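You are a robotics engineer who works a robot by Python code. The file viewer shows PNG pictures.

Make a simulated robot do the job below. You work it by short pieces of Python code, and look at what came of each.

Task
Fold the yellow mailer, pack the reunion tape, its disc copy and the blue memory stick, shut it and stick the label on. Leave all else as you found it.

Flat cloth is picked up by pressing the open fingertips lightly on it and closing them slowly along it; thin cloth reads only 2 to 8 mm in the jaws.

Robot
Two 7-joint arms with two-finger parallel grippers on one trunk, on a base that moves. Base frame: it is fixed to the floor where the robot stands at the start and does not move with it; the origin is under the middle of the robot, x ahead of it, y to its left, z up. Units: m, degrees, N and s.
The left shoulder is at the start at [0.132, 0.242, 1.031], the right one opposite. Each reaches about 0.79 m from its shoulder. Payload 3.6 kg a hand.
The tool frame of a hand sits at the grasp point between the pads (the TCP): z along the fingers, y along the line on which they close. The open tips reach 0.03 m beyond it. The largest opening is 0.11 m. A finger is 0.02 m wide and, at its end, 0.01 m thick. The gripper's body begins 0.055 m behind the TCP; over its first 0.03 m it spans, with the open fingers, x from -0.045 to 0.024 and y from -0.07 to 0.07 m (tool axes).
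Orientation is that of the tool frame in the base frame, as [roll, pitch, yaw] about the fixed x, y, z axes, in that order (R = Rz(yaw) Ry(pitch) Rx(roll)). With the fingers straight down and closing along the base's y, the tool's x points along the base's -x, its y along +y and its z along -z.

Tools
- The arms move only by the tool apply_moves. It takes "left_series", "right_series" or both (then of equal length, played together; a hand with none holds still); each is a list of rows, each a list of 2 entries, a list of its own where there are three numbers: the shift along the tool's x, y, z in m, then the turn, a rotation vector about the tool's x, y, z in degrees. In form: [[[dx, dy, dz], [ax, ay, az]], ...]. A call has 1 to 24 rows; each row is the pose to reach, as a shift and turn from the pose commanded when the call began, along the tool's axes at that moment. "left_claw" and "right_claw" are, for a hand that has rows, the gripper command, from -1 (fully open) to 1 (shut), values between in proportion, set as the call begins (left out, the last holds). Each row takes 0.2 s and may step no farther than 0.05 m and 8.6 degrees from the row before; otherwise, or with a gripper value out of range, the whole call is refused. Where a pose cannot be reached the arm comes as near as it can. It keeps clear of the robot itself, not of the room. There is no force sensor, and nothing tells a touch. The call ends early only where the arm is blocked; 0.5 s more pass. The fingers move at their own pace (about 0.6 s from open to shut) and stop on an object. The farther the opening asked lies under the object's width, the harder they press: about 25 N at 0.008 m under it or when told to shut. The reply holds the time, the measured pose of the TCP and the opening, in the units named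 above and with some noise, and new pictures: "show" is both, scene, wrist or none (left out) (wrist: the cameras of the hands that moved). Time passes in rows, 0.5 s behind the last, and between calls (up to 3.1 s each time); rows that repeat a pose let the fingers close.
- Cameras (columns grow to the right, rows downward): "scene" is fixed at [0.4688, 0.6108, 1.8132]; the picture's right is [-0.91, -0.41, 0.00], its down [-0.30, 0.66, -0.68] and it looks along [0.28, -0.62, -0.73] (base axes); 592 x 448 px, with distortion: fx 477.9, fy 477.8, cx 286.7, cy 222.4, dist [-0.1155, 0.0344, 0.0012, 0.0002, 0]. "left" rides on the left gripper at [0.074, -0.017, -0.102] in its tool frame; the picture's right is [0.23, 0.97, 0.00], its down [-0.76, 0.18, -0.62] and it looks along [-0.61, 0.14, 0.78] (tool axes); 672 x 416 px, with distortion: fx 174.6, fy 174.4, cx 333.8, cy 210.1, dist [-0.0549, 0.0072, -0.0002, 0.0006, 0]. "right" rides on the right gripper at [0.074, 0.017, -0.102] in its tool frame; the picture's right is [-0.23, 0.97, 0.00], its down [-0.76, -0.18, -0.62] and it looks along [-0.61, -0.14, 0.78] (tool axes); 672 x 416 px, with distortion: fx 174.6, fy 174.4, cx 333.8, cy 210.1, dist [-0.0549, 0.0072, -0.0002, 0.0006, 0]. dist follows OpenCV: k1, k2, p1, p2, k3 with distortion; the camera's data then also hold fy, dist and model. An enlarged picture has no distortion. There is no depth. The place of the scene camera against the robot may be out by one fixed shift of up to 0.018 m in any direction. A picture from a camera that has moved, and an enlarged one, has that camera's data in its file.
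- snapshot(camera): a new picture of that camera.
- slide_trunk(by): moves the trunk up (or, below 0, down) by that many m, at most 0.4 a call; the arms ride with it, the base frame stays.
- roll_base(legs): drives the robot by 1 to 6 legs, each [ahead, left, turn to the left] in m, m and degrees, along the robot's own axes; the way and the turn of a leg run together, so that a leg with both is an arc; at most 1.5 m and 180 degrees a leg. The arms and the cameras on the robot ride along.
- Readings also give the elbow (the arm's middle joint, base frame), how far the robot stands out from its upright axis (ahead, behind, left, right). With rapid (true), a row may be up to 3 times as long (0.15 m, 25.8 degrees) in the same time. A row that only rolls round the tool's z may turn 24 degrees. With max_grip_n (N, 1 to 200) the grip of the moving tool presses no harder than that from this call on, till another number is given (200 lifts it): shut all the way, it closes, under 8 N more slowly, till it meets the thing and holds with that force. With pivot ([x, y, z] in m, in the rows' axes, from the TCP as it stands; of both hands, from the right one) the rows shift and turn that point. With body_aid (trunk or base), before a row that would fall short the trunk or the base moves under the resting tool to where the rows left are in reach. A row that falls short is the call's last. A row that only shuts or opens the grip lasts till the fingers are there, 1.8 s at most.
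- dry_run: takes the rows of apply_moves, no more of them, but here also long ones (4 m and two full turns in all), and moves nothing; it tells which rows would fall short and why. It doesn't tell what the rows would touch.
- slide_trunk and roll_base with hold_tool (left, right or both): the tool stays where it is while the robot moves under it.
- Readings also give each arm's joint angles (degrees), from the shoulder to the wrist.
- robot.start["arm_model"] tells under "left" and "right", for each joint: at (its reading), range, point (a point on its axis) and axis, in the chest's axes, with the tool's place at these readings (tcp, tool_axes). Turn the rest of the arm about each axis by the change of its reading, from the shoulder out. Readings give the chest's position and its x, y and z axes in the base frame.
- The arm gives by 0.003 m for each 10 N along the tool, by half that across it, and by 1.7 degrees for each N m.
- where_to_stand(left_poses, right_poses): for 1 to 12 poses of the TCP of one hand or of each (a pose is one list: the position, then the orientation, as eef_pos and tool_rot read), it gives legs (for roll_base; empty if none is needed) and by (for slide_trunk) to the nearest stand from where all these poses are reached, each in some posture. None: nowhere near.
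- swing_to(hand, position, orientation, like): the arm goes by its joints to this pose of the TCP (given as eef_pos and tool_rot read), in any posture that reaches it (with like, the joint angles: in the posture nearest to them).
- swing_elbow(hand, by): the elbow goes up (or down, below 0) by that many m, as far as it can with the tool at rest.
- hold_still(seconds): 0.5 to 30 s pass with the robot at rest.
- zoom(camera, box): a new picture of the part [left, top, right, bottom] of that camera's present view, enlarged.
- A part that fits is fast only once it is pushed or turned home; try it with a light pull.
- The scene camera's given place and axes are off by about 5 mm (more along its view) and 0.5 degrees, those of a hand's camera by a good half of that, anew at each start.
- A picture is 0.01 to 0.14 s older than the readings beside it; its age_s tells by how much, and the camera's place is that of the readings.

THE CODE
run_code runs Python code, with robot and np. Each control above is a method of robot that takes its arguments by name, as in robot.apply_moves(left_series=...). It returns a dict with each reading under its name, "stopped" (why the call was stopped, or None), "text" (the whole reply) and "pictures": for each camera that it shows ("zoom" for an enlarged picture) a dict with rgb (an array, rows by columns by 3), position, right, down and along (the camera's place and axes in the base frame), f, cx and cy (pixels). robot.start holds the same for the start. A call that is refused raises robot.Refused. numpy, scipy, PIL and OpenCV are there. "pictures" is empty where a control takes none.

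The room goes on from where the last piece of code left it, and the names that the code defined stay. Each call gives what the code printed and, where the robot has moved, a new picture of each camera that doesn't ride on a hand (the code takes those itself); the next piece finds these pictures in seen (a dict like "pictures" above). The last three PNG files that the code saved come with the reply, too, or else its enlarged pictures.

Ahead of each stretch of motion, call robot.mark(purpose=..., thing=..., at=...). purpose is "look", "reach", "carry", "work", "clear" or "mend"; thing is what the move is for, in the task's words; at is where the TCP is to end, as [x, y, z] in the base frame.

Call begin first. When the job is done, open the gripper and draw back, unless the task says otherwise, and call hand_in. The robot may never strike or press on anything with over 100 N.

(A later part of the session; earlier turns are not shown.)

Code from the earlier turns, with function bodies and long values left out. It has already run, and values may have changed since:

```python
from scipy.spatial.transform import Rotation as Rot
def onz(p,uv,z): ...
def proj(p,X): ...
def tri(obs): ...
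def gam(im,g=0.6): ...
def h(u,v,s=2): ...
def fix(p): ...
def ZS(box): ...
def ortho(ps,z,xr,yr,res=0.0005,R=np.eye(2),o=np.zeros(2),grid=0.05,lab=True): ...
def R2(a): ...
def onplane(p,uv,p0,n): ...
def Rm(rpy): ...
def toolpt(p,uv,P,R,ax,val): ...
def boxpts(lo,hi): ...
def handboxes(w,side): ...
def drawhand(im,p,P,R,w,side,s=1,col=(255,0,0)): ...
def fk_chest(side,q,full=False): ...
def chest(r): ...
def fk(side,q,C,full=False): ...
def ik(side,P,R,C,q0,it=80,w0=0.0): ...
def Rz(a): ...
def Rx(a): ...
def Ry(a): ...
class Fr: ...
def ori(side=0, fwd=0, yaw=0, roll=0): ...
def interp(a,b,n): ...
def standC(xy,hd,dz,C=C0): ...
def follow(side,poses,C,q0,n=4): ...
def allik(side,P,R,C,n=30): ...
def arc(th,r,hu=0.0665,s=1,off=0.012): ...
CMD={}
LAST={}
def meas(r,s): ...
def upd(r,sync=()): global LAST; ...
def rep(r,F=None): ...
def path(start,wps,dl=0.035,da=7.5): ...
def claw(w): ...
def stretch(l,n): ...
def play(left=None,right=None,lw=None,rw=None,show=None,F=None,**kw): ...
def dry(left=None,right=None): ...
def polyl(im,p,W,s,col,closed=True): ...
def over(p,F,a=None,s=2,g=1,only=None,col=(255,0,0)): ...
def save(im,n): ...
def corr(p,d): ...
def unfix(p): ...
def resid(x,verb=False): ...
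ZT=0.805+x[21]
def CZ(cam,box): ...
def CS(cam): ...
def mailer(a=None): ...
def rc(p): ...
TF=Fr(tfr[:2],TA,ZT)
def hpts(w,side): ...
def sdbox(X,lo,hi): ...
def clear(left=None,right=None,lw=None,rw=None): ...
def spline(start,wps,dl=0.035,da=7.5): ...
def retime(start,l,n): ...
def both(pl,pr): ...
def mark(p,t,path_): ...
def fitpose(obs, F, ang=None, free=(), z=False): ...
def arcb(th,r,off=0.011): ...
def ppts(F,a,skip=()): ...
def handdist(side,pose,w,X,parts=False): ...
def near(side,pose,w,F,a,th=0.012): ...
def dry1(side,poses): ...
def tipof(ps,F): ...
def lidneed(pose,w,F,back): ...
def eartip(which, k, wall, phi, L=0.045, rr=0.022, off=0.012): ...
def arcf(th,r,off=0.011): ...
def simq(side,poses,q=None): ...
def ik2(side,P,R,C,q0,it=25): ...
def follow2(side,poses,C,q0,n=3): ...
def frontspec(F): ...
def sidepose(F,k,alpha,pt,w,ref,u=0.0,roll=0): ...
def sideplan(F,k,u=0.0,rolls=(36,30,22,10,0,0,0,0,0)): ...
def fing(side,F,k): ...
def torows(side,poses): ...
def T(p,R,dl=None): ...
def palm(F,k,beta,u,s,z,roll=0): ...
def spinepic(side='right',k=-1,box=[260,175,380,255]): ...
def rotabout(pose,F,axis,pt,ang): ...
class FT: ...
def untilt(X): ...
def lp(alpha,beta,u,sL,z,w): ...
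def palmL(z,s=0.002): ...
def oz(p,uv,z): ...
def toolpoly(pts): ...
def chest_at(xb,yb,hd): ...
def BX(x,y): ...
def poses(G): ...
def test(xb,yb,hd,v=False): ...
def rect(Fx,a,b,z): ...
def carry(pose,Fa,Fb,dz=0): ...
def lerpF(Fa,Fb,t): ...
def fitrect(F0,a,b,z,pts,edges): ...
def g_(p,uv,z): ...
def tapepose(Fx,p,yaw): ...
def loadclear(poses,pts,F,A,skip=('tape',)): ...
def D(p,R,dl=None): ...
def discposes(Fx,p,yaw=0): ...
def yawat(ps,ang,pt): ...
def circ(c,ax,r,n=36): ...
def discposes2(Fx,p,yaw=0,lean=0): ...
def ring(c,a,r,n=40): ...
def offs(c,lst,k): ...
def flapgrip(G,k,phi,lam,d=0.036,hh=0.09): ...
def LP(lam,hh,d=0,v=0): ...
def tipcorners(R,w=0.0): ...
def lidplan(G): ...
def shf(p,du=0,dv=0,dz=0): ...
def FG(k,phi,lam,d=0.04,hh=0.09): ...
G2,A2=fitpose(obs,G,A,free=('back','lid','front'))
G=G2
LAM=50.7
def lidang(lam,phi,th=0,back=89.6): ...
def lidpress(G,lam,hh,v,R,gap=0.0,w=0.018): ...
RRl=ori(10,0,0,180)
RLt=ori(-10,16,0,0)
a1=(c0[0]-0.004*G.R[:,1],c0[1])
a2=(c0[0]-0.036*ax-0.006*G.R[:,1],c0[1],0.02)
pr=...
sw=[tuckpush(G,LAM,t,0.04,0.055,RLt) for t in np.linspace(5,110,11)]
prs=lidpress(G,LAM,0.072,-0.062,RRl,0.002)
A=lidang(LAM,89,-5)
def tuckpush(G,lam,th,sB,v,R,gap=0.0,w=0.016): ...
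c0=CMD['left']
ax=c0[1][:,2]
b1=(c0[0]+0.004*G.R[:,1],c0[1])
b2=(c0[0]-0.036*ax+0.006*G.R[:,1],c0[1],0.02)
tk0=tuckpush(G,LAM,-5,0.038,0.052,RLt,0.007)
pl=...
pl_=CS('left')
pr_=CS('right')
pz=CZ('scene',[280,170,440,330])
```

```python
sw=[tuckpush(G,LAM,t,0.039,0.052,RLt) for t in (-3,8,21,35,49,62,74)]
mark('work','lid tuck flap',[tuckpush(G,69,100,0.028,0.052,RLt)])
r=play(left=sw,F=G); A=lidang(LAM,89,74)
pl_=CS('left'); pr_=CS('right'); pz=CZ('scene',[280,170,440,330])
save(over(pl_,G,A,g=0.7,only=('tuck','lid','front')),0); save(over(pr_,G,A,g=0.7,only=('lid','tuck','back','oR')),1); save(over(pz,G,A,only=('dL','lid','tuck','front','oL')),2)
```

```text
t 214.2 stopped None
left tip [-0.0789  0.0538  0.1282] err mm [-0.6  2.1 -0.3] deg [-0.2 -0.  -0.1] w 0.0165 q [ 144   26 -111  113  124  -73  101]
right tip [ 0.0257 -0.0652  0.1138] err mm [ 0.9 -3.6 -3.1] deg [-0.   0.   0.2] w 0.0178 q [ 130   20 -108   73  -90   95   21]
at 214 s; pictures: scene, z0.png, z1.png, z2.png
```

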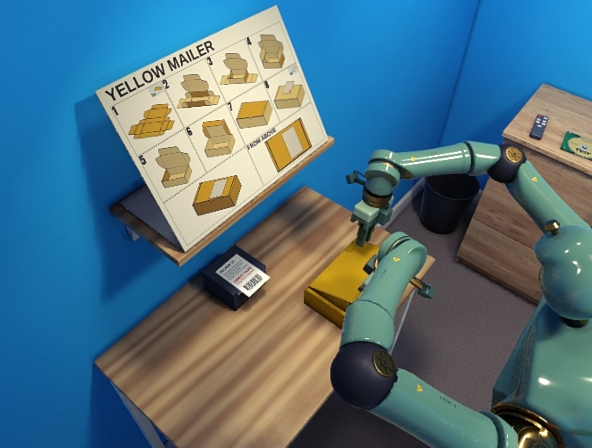

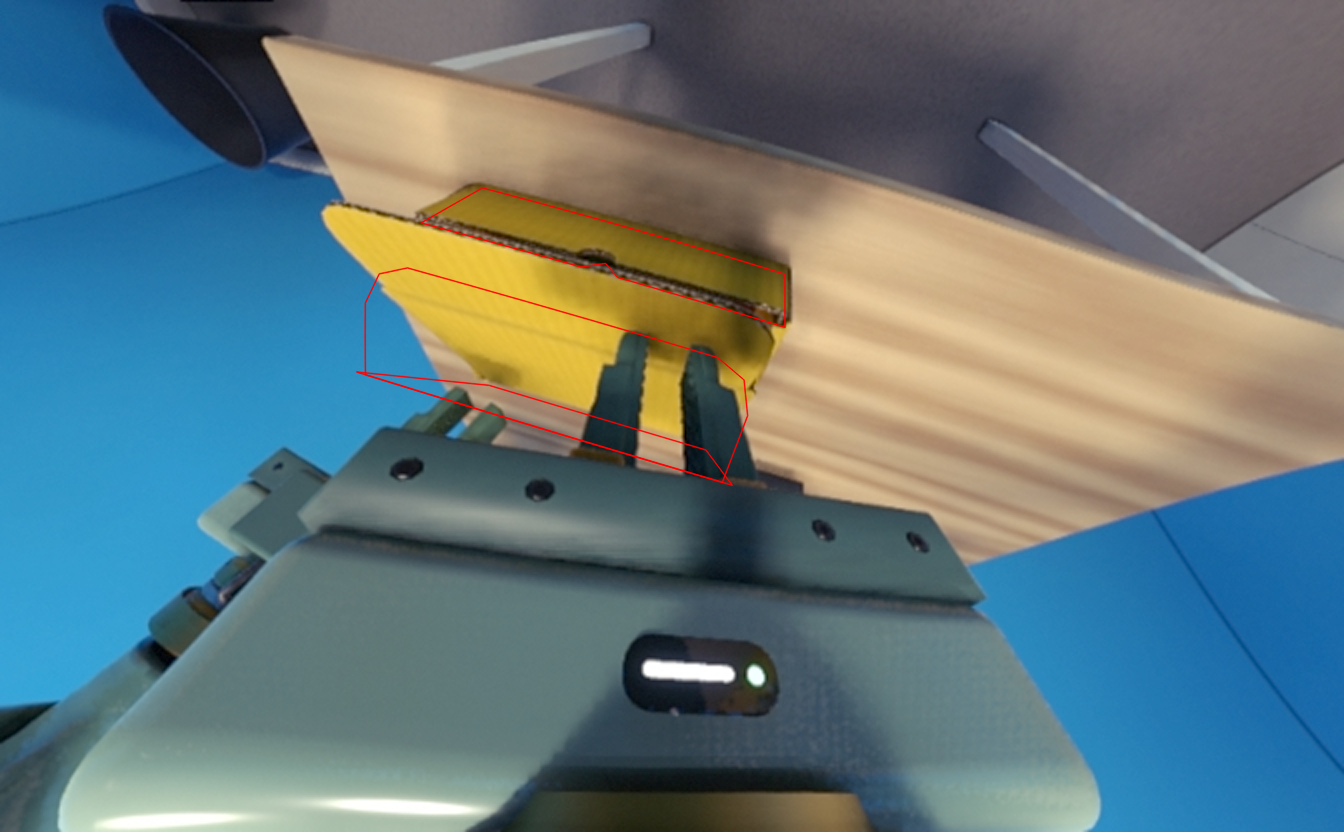

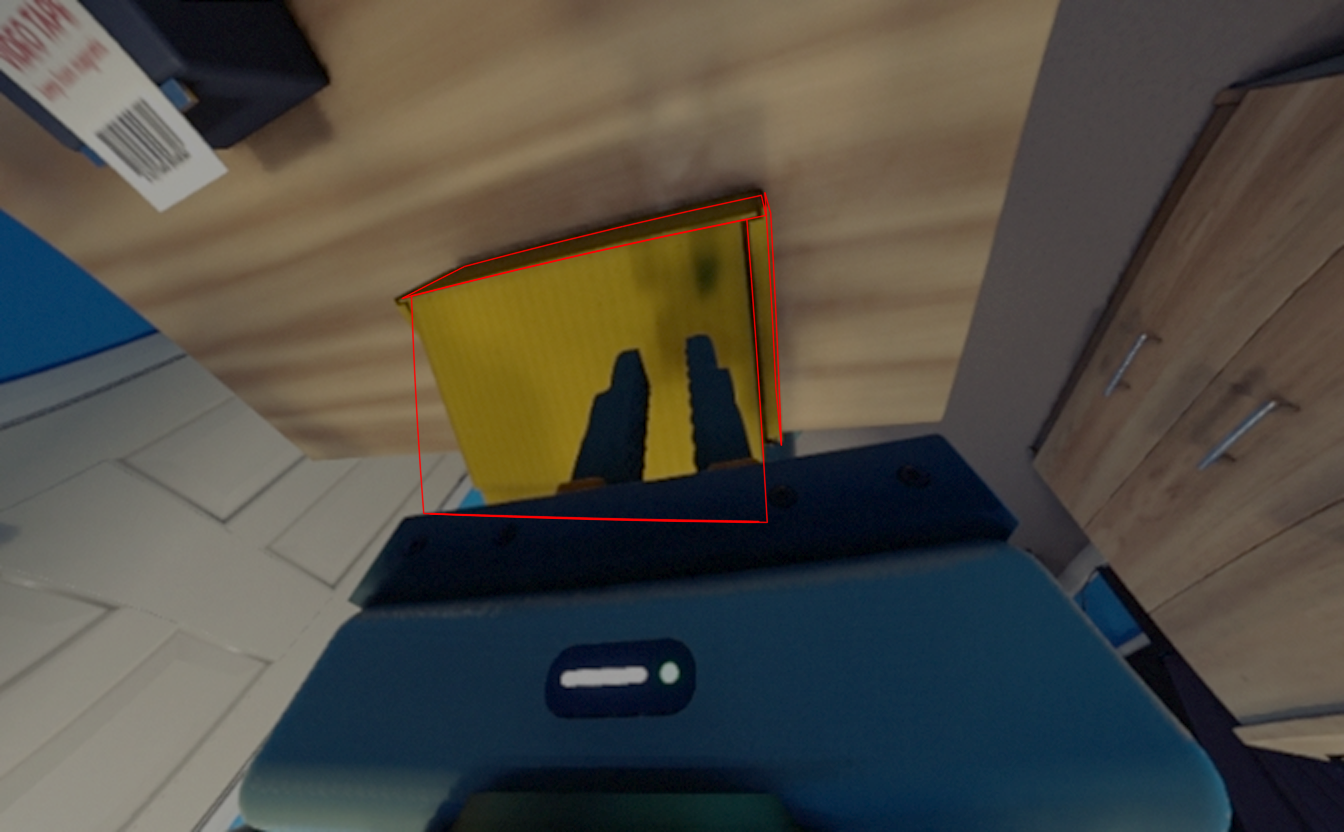

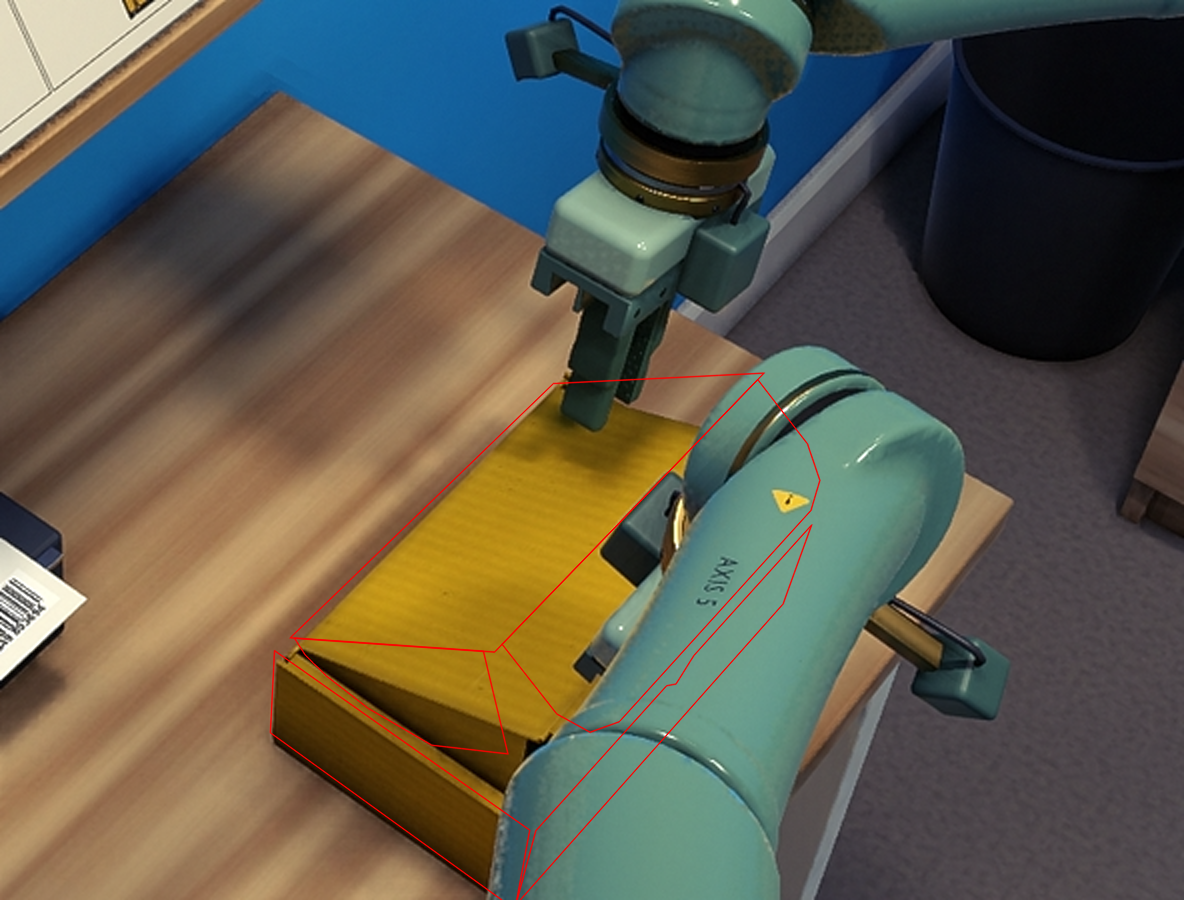

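```python
obs=[(pl_,h(790,320),('front',5)),(pl_,h(790,268),('front',6)),(pl_,h(475,184),('front',0)),(pl_,h(418,215),('front',1)),(pl_,h(381,289),('lid',1)),
 (pz,h(528,740),('lid',2)),(pz,h(297,645),('lid',3)),(pz,h(273,735),('back',3)),
 (pr_,h(743,221),('lid',0)),(pr_,h(410,299),('lid',3)),(pl_,h(322,212),('tuck',2))]
A=lidang(68,89,3)
G3,A3_=fitpose(obs,G,A,free=('back','lid','tuck'))
save(over(pl_,G3,A3_,g=0.7,only=('tuck','lid','front')),0); save(over(pr_,G3,A3_,g=0.7,only=('lid','tuck','back','oR')),1); save(over(pz,G3,A3_,only=('dL','lid','tuck','front','oL')),2)
print(near('left',meas(LAST,'left'),0.016,G3,A3_,0.02))
```

```text
shift [-0.0037  0.0005  0.    ] yaw -15.87 {'back': np.float64(88.8), 'lid': np.float64(70.5), 'tuck': np.float64(1.6)} res [-1.1  0.7 -1.7  0.3  4.1 -1.1  0.5  0.9  2.2  1.1  2.4 -0.8 -1.3 -1.3  3.3  0.7  1.   1.8  2.   0.9  1.6  1.2]
['f-lid 18', 'f-tuck 1']
at 214 s; pictures: z0.png, z1.png, z2.png
```

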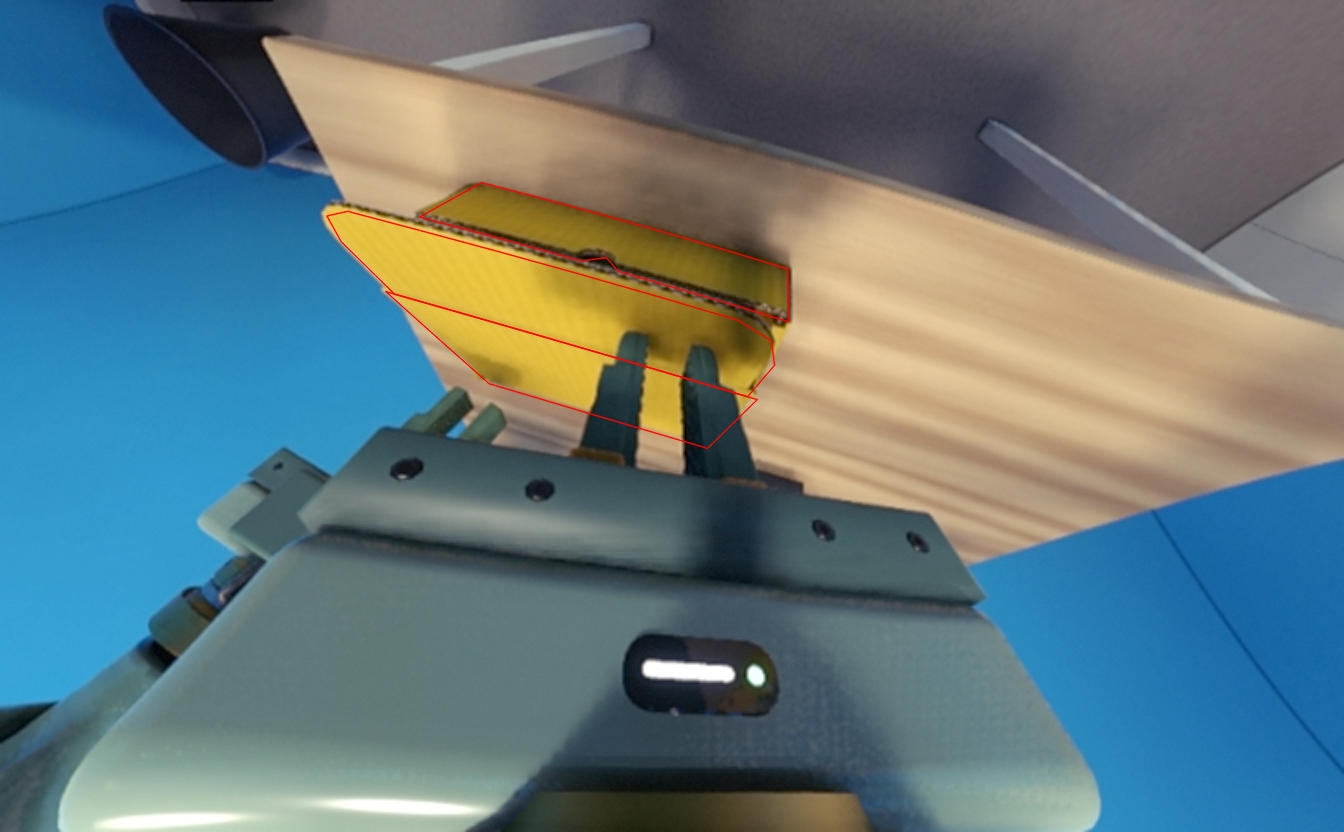

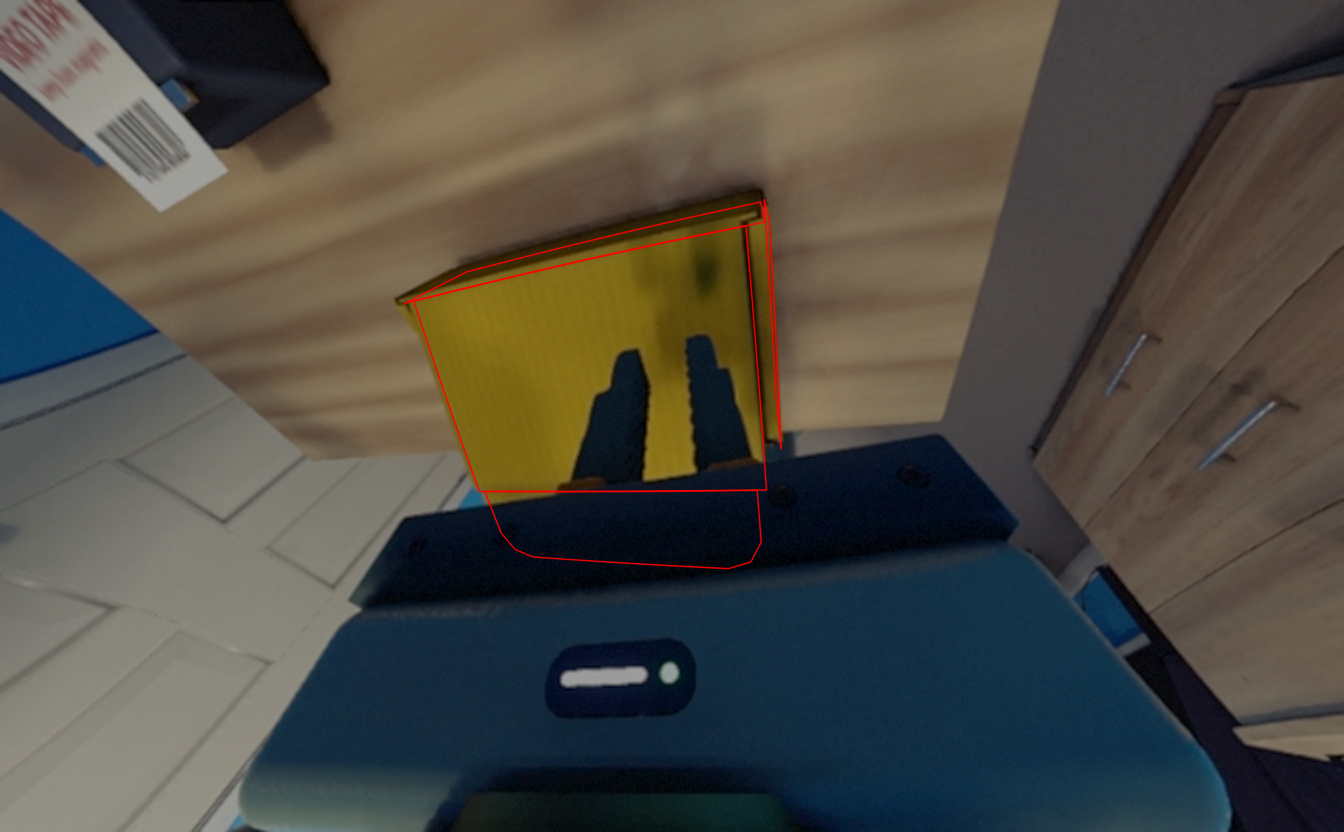

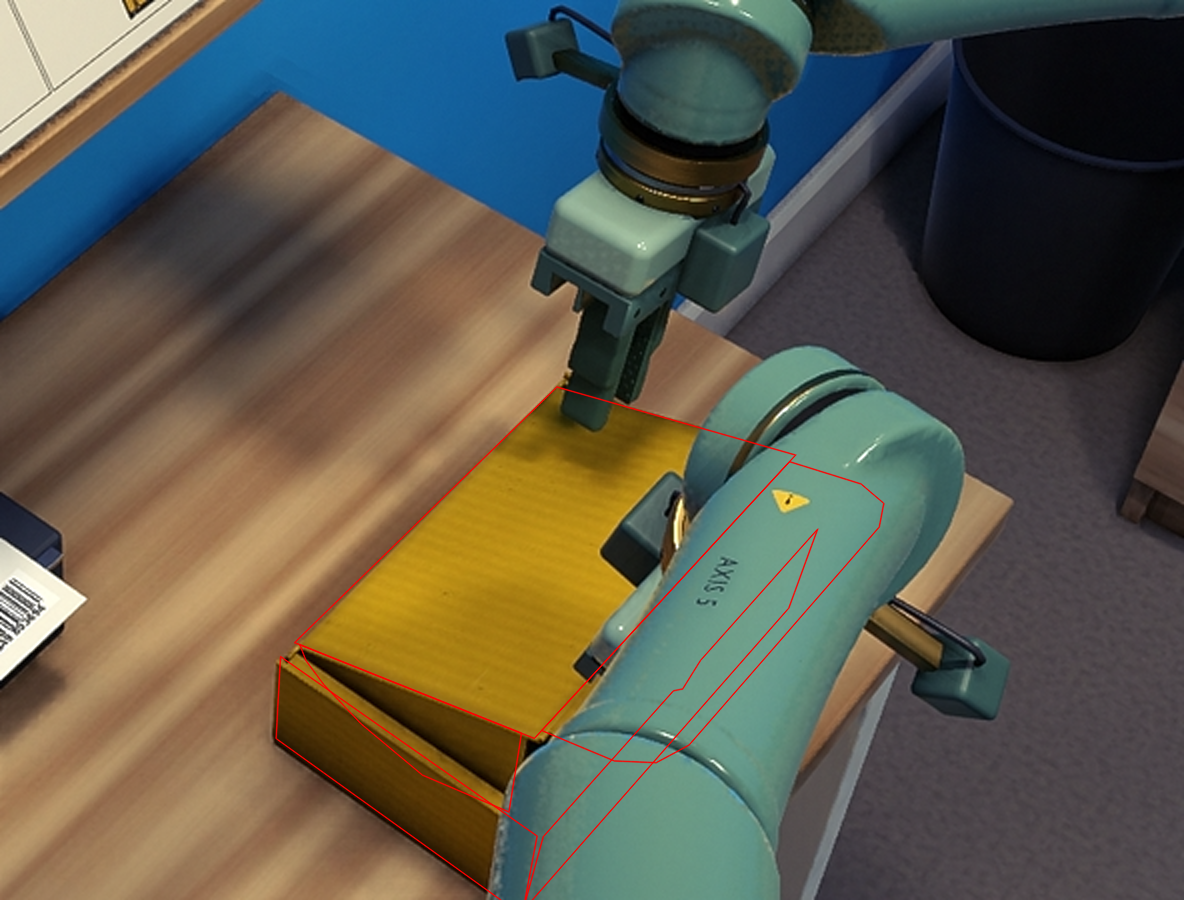

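```python
G=Fr(G.w(np.array([-0.0025,0.0003,0]))[:2],-15.9,ZT); F=G; HNG=np.array([0.0685,0,0.0654])
ps=CS('scene'); print('dresser foot',TF.b(oz(ps,(915,520),-ZT)), TF.b(oz(ps,(1100,620),-ZT)))
def tuckgrip(G,lam,th,s=0.042,v=-0.077,gap=0.0):
    a=np.radians(lam+th); t=np.array([-np.sin(a),0,np.cos(a)]); n=np.array([np.cos(a),0,np.sin(a)])
    R=np.c_[-t,np.cross([0,1,0],-t),[0,1,0]]
    return G.tip(LP(lam,0.1327,0,v)+s*t+gap*n,R)
L0_,T0_=69.3,2.5
g0=tuckgrip(G,L0_,T0_); print((G.R.T@g0[1]).round(2),ori(90,0,0,180).round(2))
pre=tuckgrip(G,L0_,T0_,v=-0.112)
Rpre=G.R.T@pre[1]
def slerpR(Ra,Rb,t): return Rot.from_rotvec(Rot.from_matrix(Rb@Ra.T).as_rotvec()*t).as_matrix()@Ra
R0c=G.R.T@CMD['right'][1]
pr=spline(CMD['right'],[T((0.005,-0.105,0.132),slerpR(R0c,Rpre,0.3)),T((-0.06,-0.132,0.132),slerpR(R0c,Rpre,0.72)),pre],dl=0.03)
A=lidang(L0_,89,T0_,89)
for a in pr+[g0]: print(tipof(a,G).round(3),near('right',a,0.028,G,A,0.015))
tt=np.linspace(0,1,13)[1:]
seq=[(L0_+(52-L0_)*min(1,t*1.25),T0_+(92-T0_)*t) for t in tt]
bend=[tuckgrip(G,*s) for s in seq]
o=follow2('right',pr+[g0]+bend,chest(LAST),LAST['right_joint angles'],2)
for q,e in o[::2]: print(q.round(),round(e,4),TF.b(fk('right',q,chest(LAST),True)[2][3]).round(2))
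clear(None,pr+[g0]+bend,0.016,0.028)
dry(None,pr+[g0]+bend)
```

```text
dresser foot [ 0.0785 -0.7692 -0.7988] [-0.3974 -0.7801 -0.7988]
[[ 0.95 -0.31 -0.  ]
 [ 0.    0.    1.  ]
 [-0.31 -0.95  0.  ]] [[ 1.  0.  0.]
 [ 0. -0.  1.]
 [ 0. -1. -0.]]
[ 0.022 -0.078  0.123] []
[ 0.016 -0.092  0.128] []
[ 0.008 -0.103  0.131] []
[-0.003 -0.11   0.133] []
[-0.017 -0.117  0.134] []
[-0.033 -0.124  0.133] []
[-0.048 -0.129  0.133] []
[-0.061 -0.132  0.132] []
[-0.073 -0.13   0.131] []
[-0.084 -0.123  0.128] []
[-0.096 -0.112  0.125] []
[-0.096 -0.077  0.125] ['f-tuck 14']
[ 126.   27. -101.   77.  -90.   94.   21.] 0.0 [-0.07 -0.11  0.32]
[118.  39. -90.  83. -86.  91.  21.] 0.0 [-0.09 -0.16  0.28]
[108.  49. -80.  91. -77.  84.  22.] 0.0 [-0.12 -0.21  0.24]
[ 96.  58. -72.  99. -65.  75.  20.] 0.0 [-0.16 -0.24  0.2 ]
[ 82.  64. -65. 104. -49.  66.  13.] 0.0 [-0.19 -0.26  0.17]
[ 67.  64. -59. 109. -33.  57.   2.] 0.0 [-0.22 -0.26  0.14]
[ 67.  59. -59. 111. -35.  51.   2.] 0.0 [-0.2  -0.25  0.13]
[ 65.  58. -56. 110. -38.  52.  -8.] 0.0 [-0.2  -0.24  0.12]
[ 64.  57. -54. 109. -41.  53. -18.] 0.0 [-0.2  -0.24  0.11]
[ 63.  55. -52. 108. -43.  55. -28.] 0.0 [-0.19 -0.23  0.11]
[ 62.  53. -50. 106. -46.  57. -38.] 0.0 [-0.19 -0.23  0.1 ]
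[ 61.  51. -48. 103. -49.  59. -52.] 0.0 [-0.19 -0.22  0.09]
n 24 {}
every row is in reach
at 214 s; pictures: scene
```

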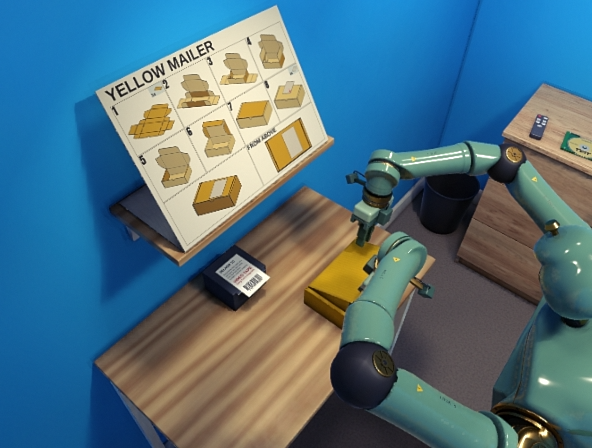

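```python
mark('mend','lid tuck flap',[g0])
r=play(right=pr,rw=0.028,F=G)
pl_=CS('left'); pr_=CS('right')
save(over(pl_,G,A,g=0.7,only=('tuck','lid','front')),0); save(over(pr_,G,A,g=0.6,only=('lid','tuck','back','oR','dR','front')),1)
c=proj(pr_,G.w(np.array([-0.07,-0.09,0.115]))); pzr=CZ('right',[int(c[0])-80,int(c[1])-50,int(c[0])+80,int(c[1])+50]); save(over(pzr,G,A,g=0.6,only=('lid','tuck','oR','dR','front')),2)
```

```text
t 216.8 stopped None
left tip [-0.0759  0.0535  0.1286] err mm [-0.4  1.9  0.1] deg [-0.4 -0.3 -0.1] w 0.0164 q [ 144   26 -111  113  124  -73  101]
right tip [-0.0951 -0.1148  0.1244] err mm [-0.3 -2.8 -1.2] deg [ 0.2 -0.1  0.1] w 0.0278 q [ 78  66 -73 109 -24  56  -6]
at 217 s; pictures: scene, z0.png, z1.png, z2.png
```

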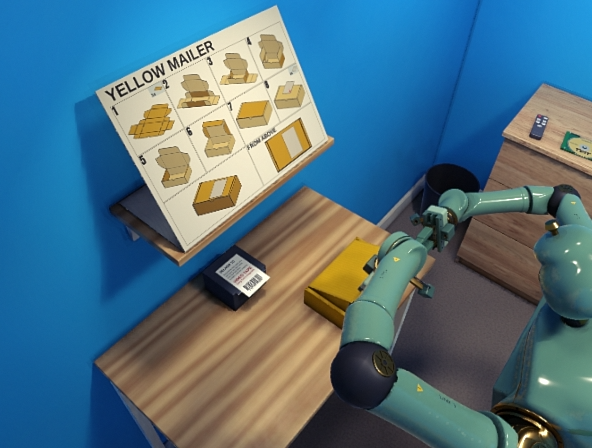

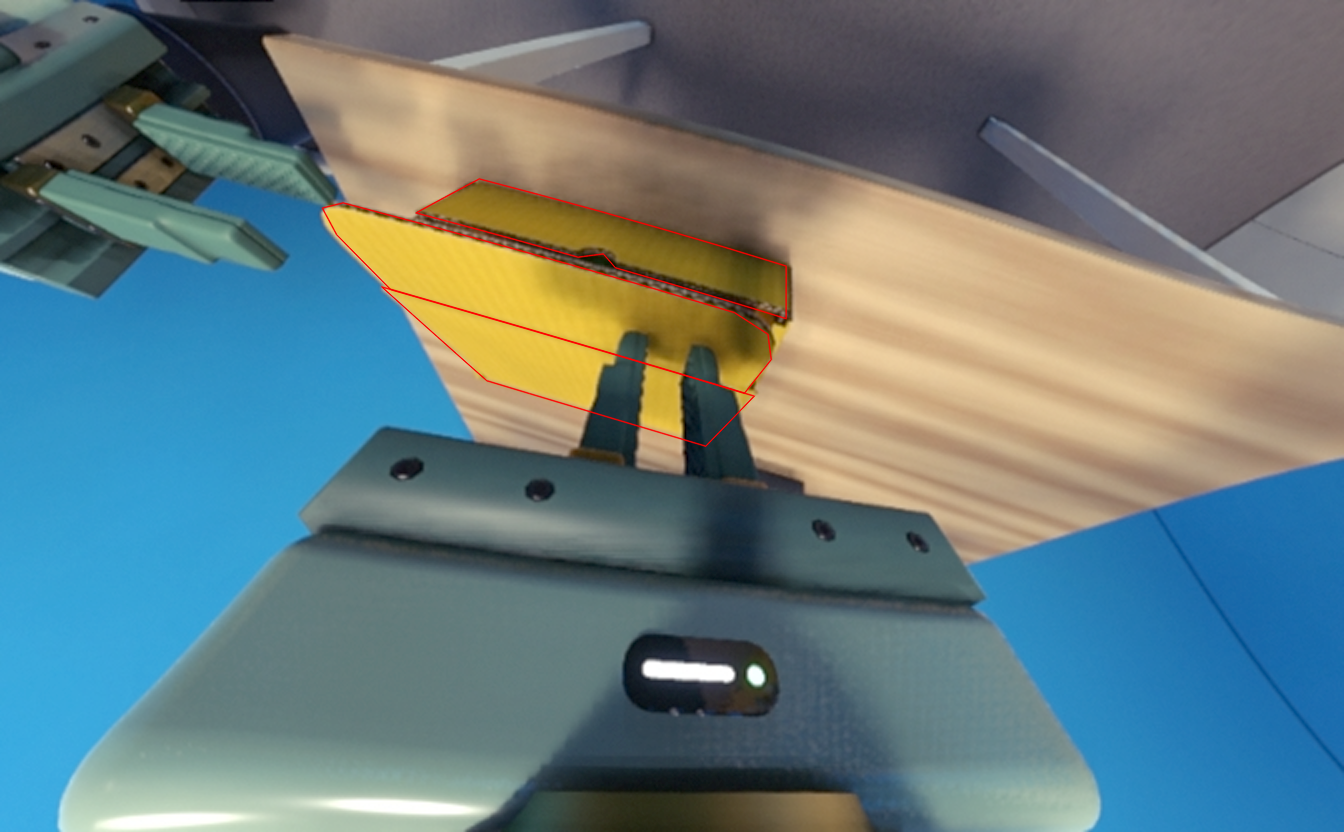

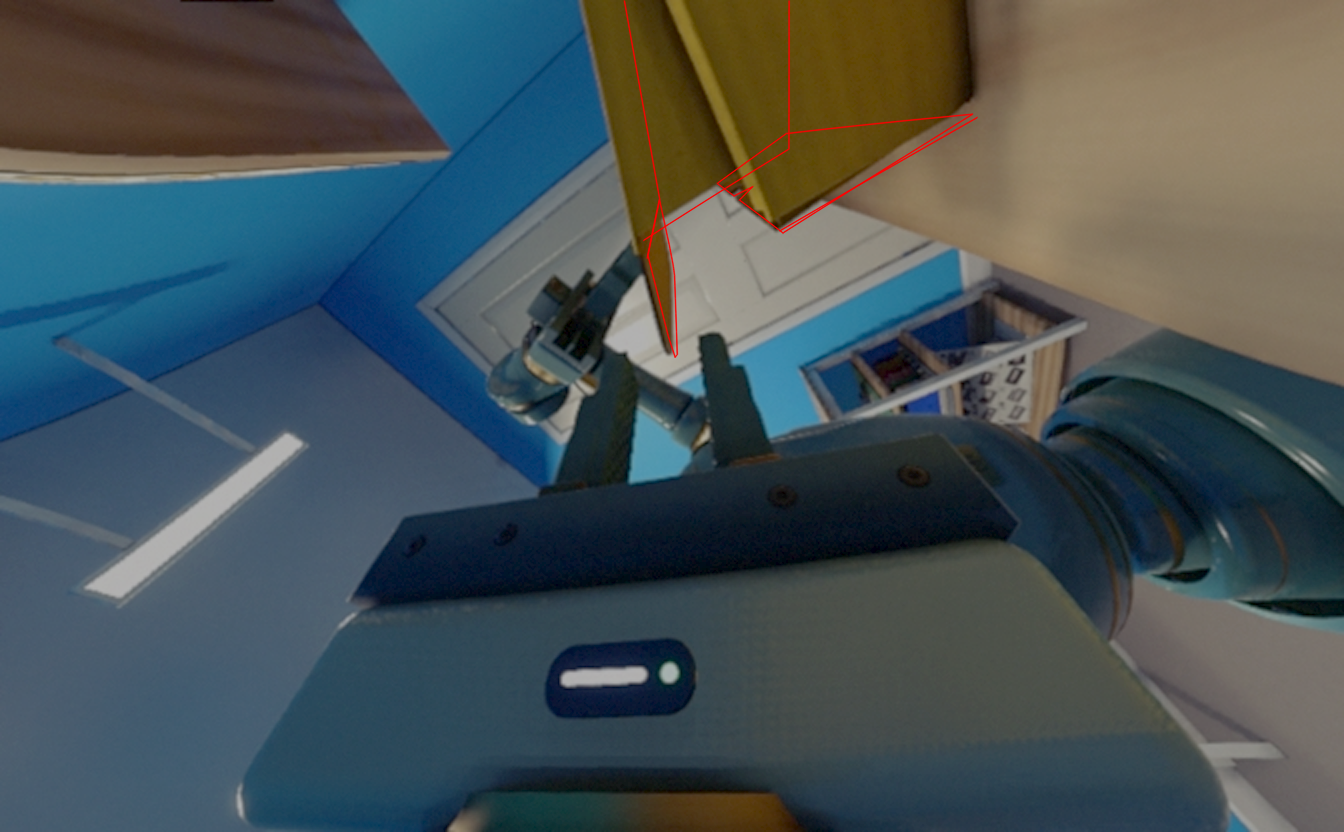

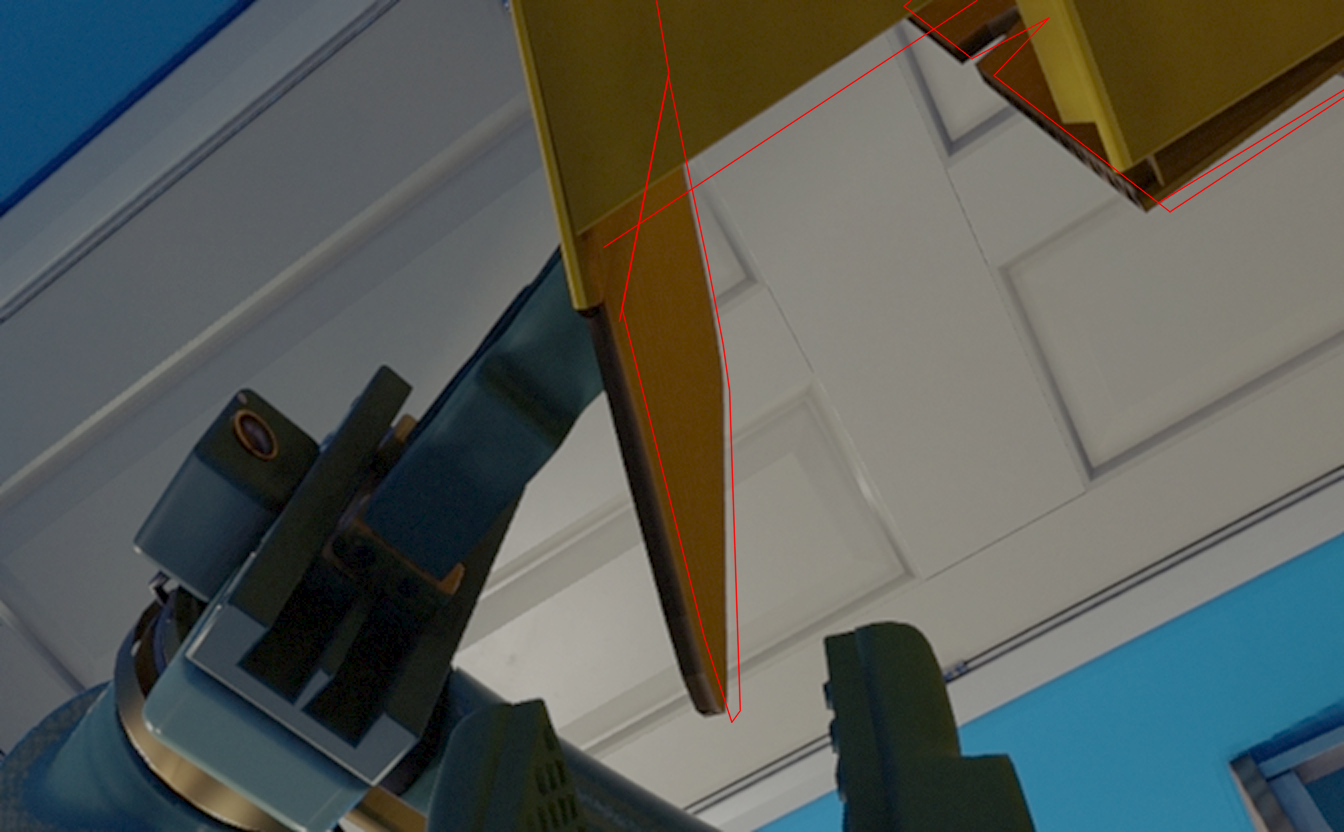

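```python
G=Fr(G.w(np.array([0.0015,0,0]))[:2],G.a,ZT); F=G
L0_,T0_=68.6,2.5
def TG(lam,th,**k): return shf(tuckgrip(G,lam,th,**k),0.0003,0.0028,0.0012)
g0=TG(L0_,T0_)
r=play(right=path(CMD['right'],[g0],dl=0.02),F=G)
r=play(right=[g0],rw=0.0,F=G,max_grip_n=12)
A=lidang(L0_,89,T0_,89)
pl_=CS('left'); pr_=CS('right')
save(over(pl_,G,A,g=0.7,only=('tuck','lid','front')),0)
c=proj(pr_,G.w(np.array([-0.07,-0.09,0.115]))); pzr=CZ('right',[int(c[0])-80,int(c[1])-50,int(c[0])+80,int(c[1])+50]); save(over(pzr,G,A,g=0.6,only=('lid','tuck','oR','dR','front')),1)
```

```text
t 217.7 stopped None
left tip [-0.0775  0.0533  0.1285] err mm [-0.5  1.8  0. ] deg [-0.4 -0.3 -0.1] w 0.0164 q [ 144   26 -110  113  125  -74  101]
right tip [-0.0937 -0.0763  0.1267] err mm [ 0.3 -2.3 -1.9] deg [-0.3 -0.2  0.4] w 0.0278 q [ 82  62 -76 111 -22  48  -1]
t 219.2 stopped None
left tip [-0.0775  0.0536  0.1294] err mm [-0.5  2.1  0.9] deg [-0.4 -0.3 -0.1] w 0.0162 q [ 145   26 -110  113  125  -74  101]
right tip [-0.0935 -0.076   0.1264] err mm [ 0.6 -2.1 -2.3] deg [0.  0.1 0.3] w 0.002 q [ 82  62 -76 111 -22  49  -1]
at 219 s; pictures: scene, z0.png, z1.png
```

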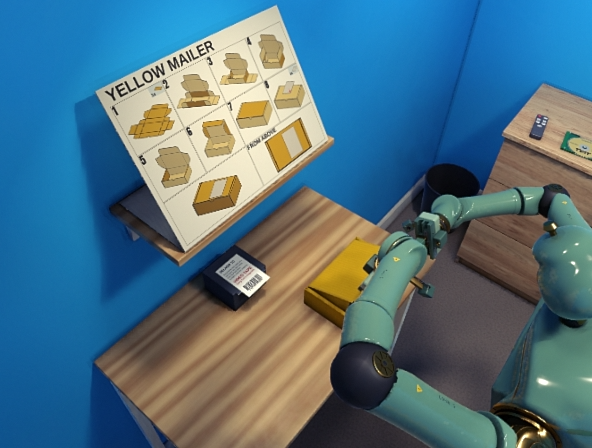

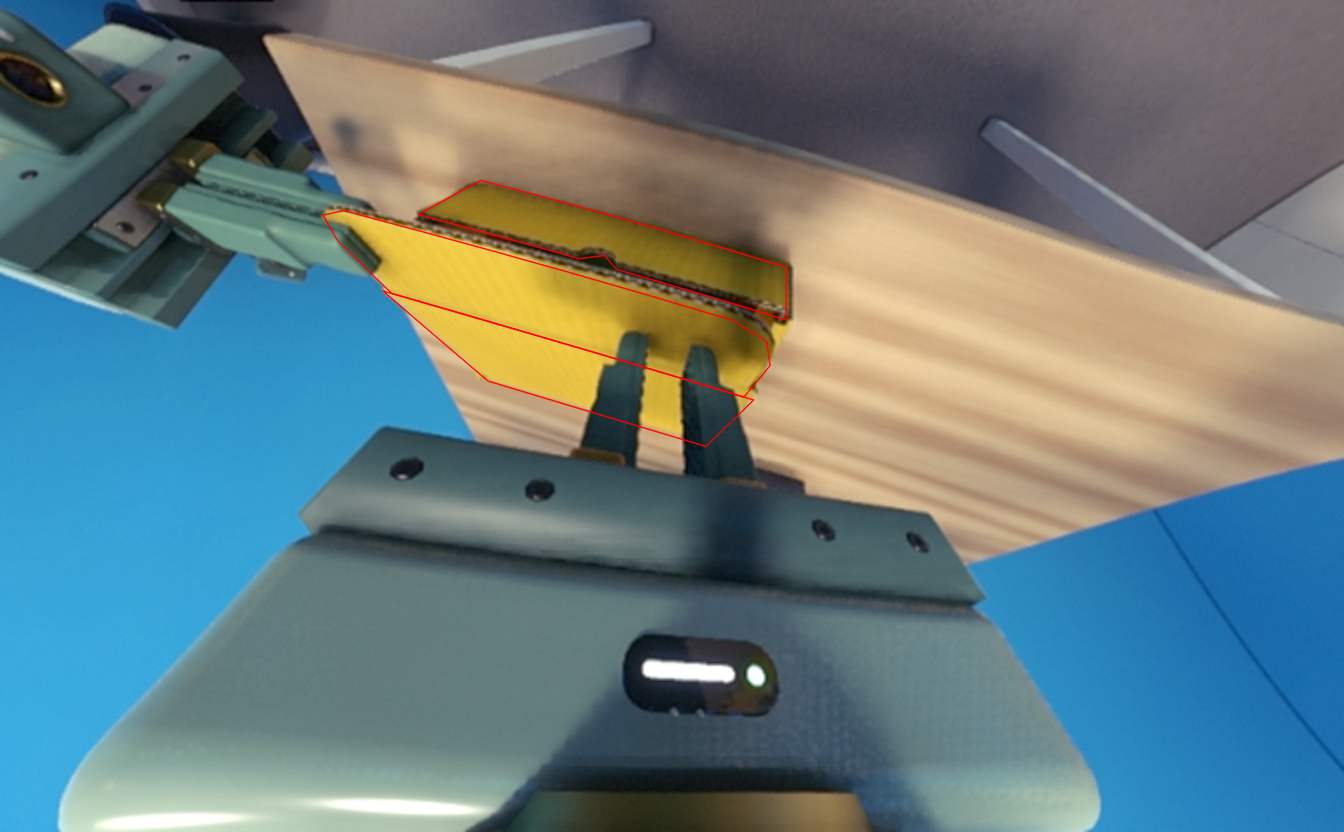

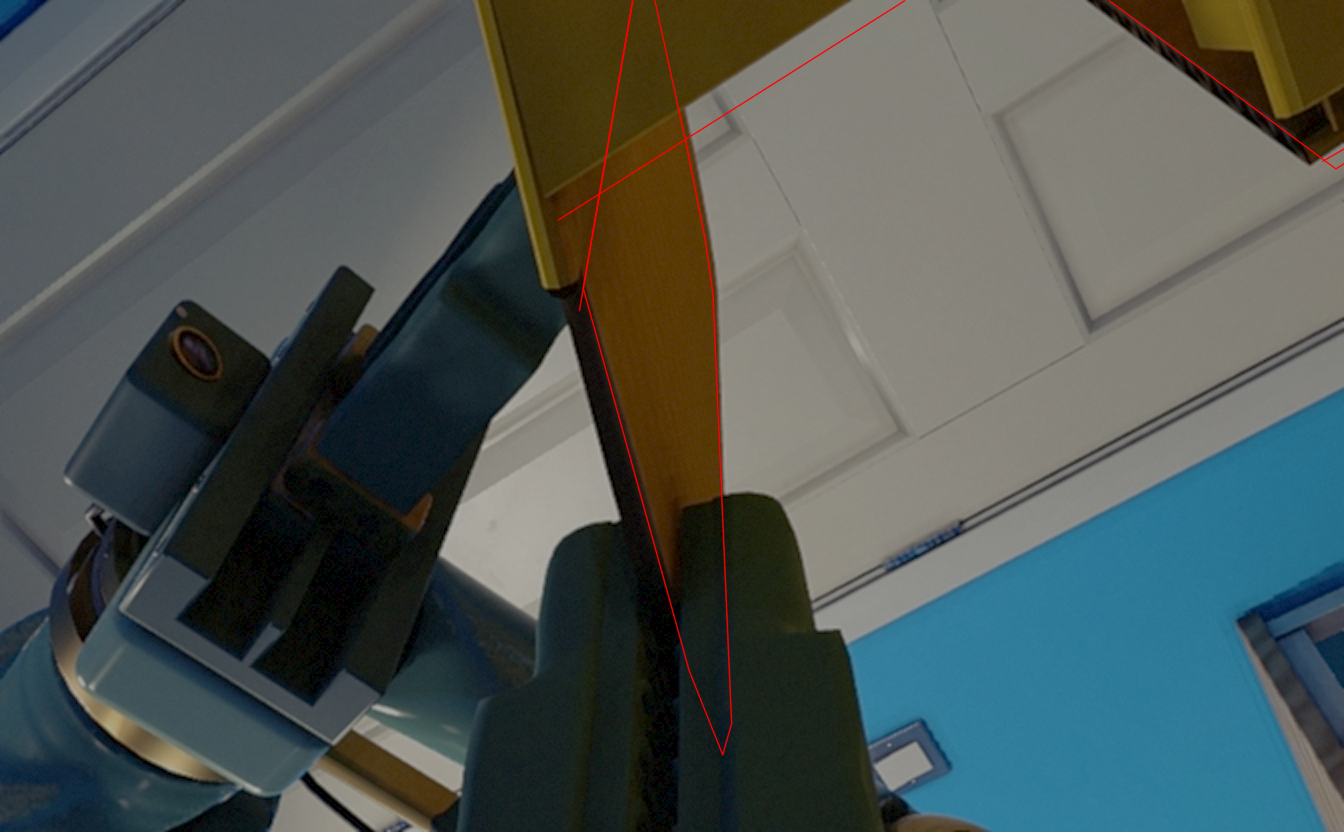

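```python
tt=np.linspace(0,1,13)[1:]
seq=[(L0_+(53-L0_)*min(1,t*1.2),T0_+(93-T0_)*t) for t in tt]
R__=[TG(*s) for s in seq]
gp=[0.006,0.010,0.012,0.012,0.012,0.012,0.012,0.011,0.010,0.008,0.006,0.004]
L_=[tuckpush(G,l,th,0.016+0.02*t,0.052,RLt,g) for (l,th),t,g in zip(seq,tt,gp)]
for a,b,(l,th) in zip(L_,R__,seq): print(round(l),round(th),tipof(a,G).round(3),near('left',a,0.016,G,lidang(l,89,th),0.013),[x for x in near('right',tuckgrip(G,l,th),0.003,G,lidang(l,89,th),0.015) if 'tuck' not in x])
clear(L_,R__,0.016,0.003)
mark('work','lid tuck flap',R__)
r=play(left=L_,right=R__,F=G)
A=lidang(53,89,93)
pl_=CS('left'); pr_=CS('right'); pz=CZ('scene',[280,170,440,330])
save(over(pl_,G,A,g=0.7,only=('tuck','lid','front')),0); save(over(pr_,G,A,g=0.6,only=('lid','tuck','oR','dR','front')),1); save(over(pz,G,A,only=('dL','lid','tuck','front','oL')),2)
```

```text
67 10 [-0.075  0.052  0.137] ['f-tuck 8'] []
65 18 [-0.077  0.052  0.142] ['f-tuck 12'] []
64 25 [-0.08   0.052  0.143] [] []
62 33 [-0.082  0.052  0.142] [] []
61 40 [-0.083  0.052  0.141] [] []
59 48 [-0.084  0.052  0.139] [] []
58 55 [-0.084  0.052  0.138] [] []
56 63 [-0.083  0.052  0.136] ['f-tuck 12'] []
55 70 [-0.082  0.052  0.134] ['f-tuck 11'] ['f-dR 13']
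53 78 [-0.079  0.052  0.131] ['f-tuck 9'] ['f-dR 8']
53 85 [-0.076  0.052  0.124] ['f-tuck 7'] ['f-dR 3']
53 93 [-0.073  0.052  0.117] ['f-tuck 5'] ['f-dR 1']
n 12 {}
t 222.1 stopped None
left tip [-0.073   0.0529  0.1177] err mm [0.  1.1 0.3] deg [-0.3 -0.2 -0.4] w 0.0166 q [ 143   25 -111  113  123  -73  101]
right tip [-0.0596 -0.0768  0.1095] err mm [ 0.5 -2.8 -2.2] deg [0.3 0.4 0.4] w 0.0059 q [ 70  54 -60 101 -38  57 -69]
at 222 s; pictures: scene, z0.png, z1.png, z2.png
```

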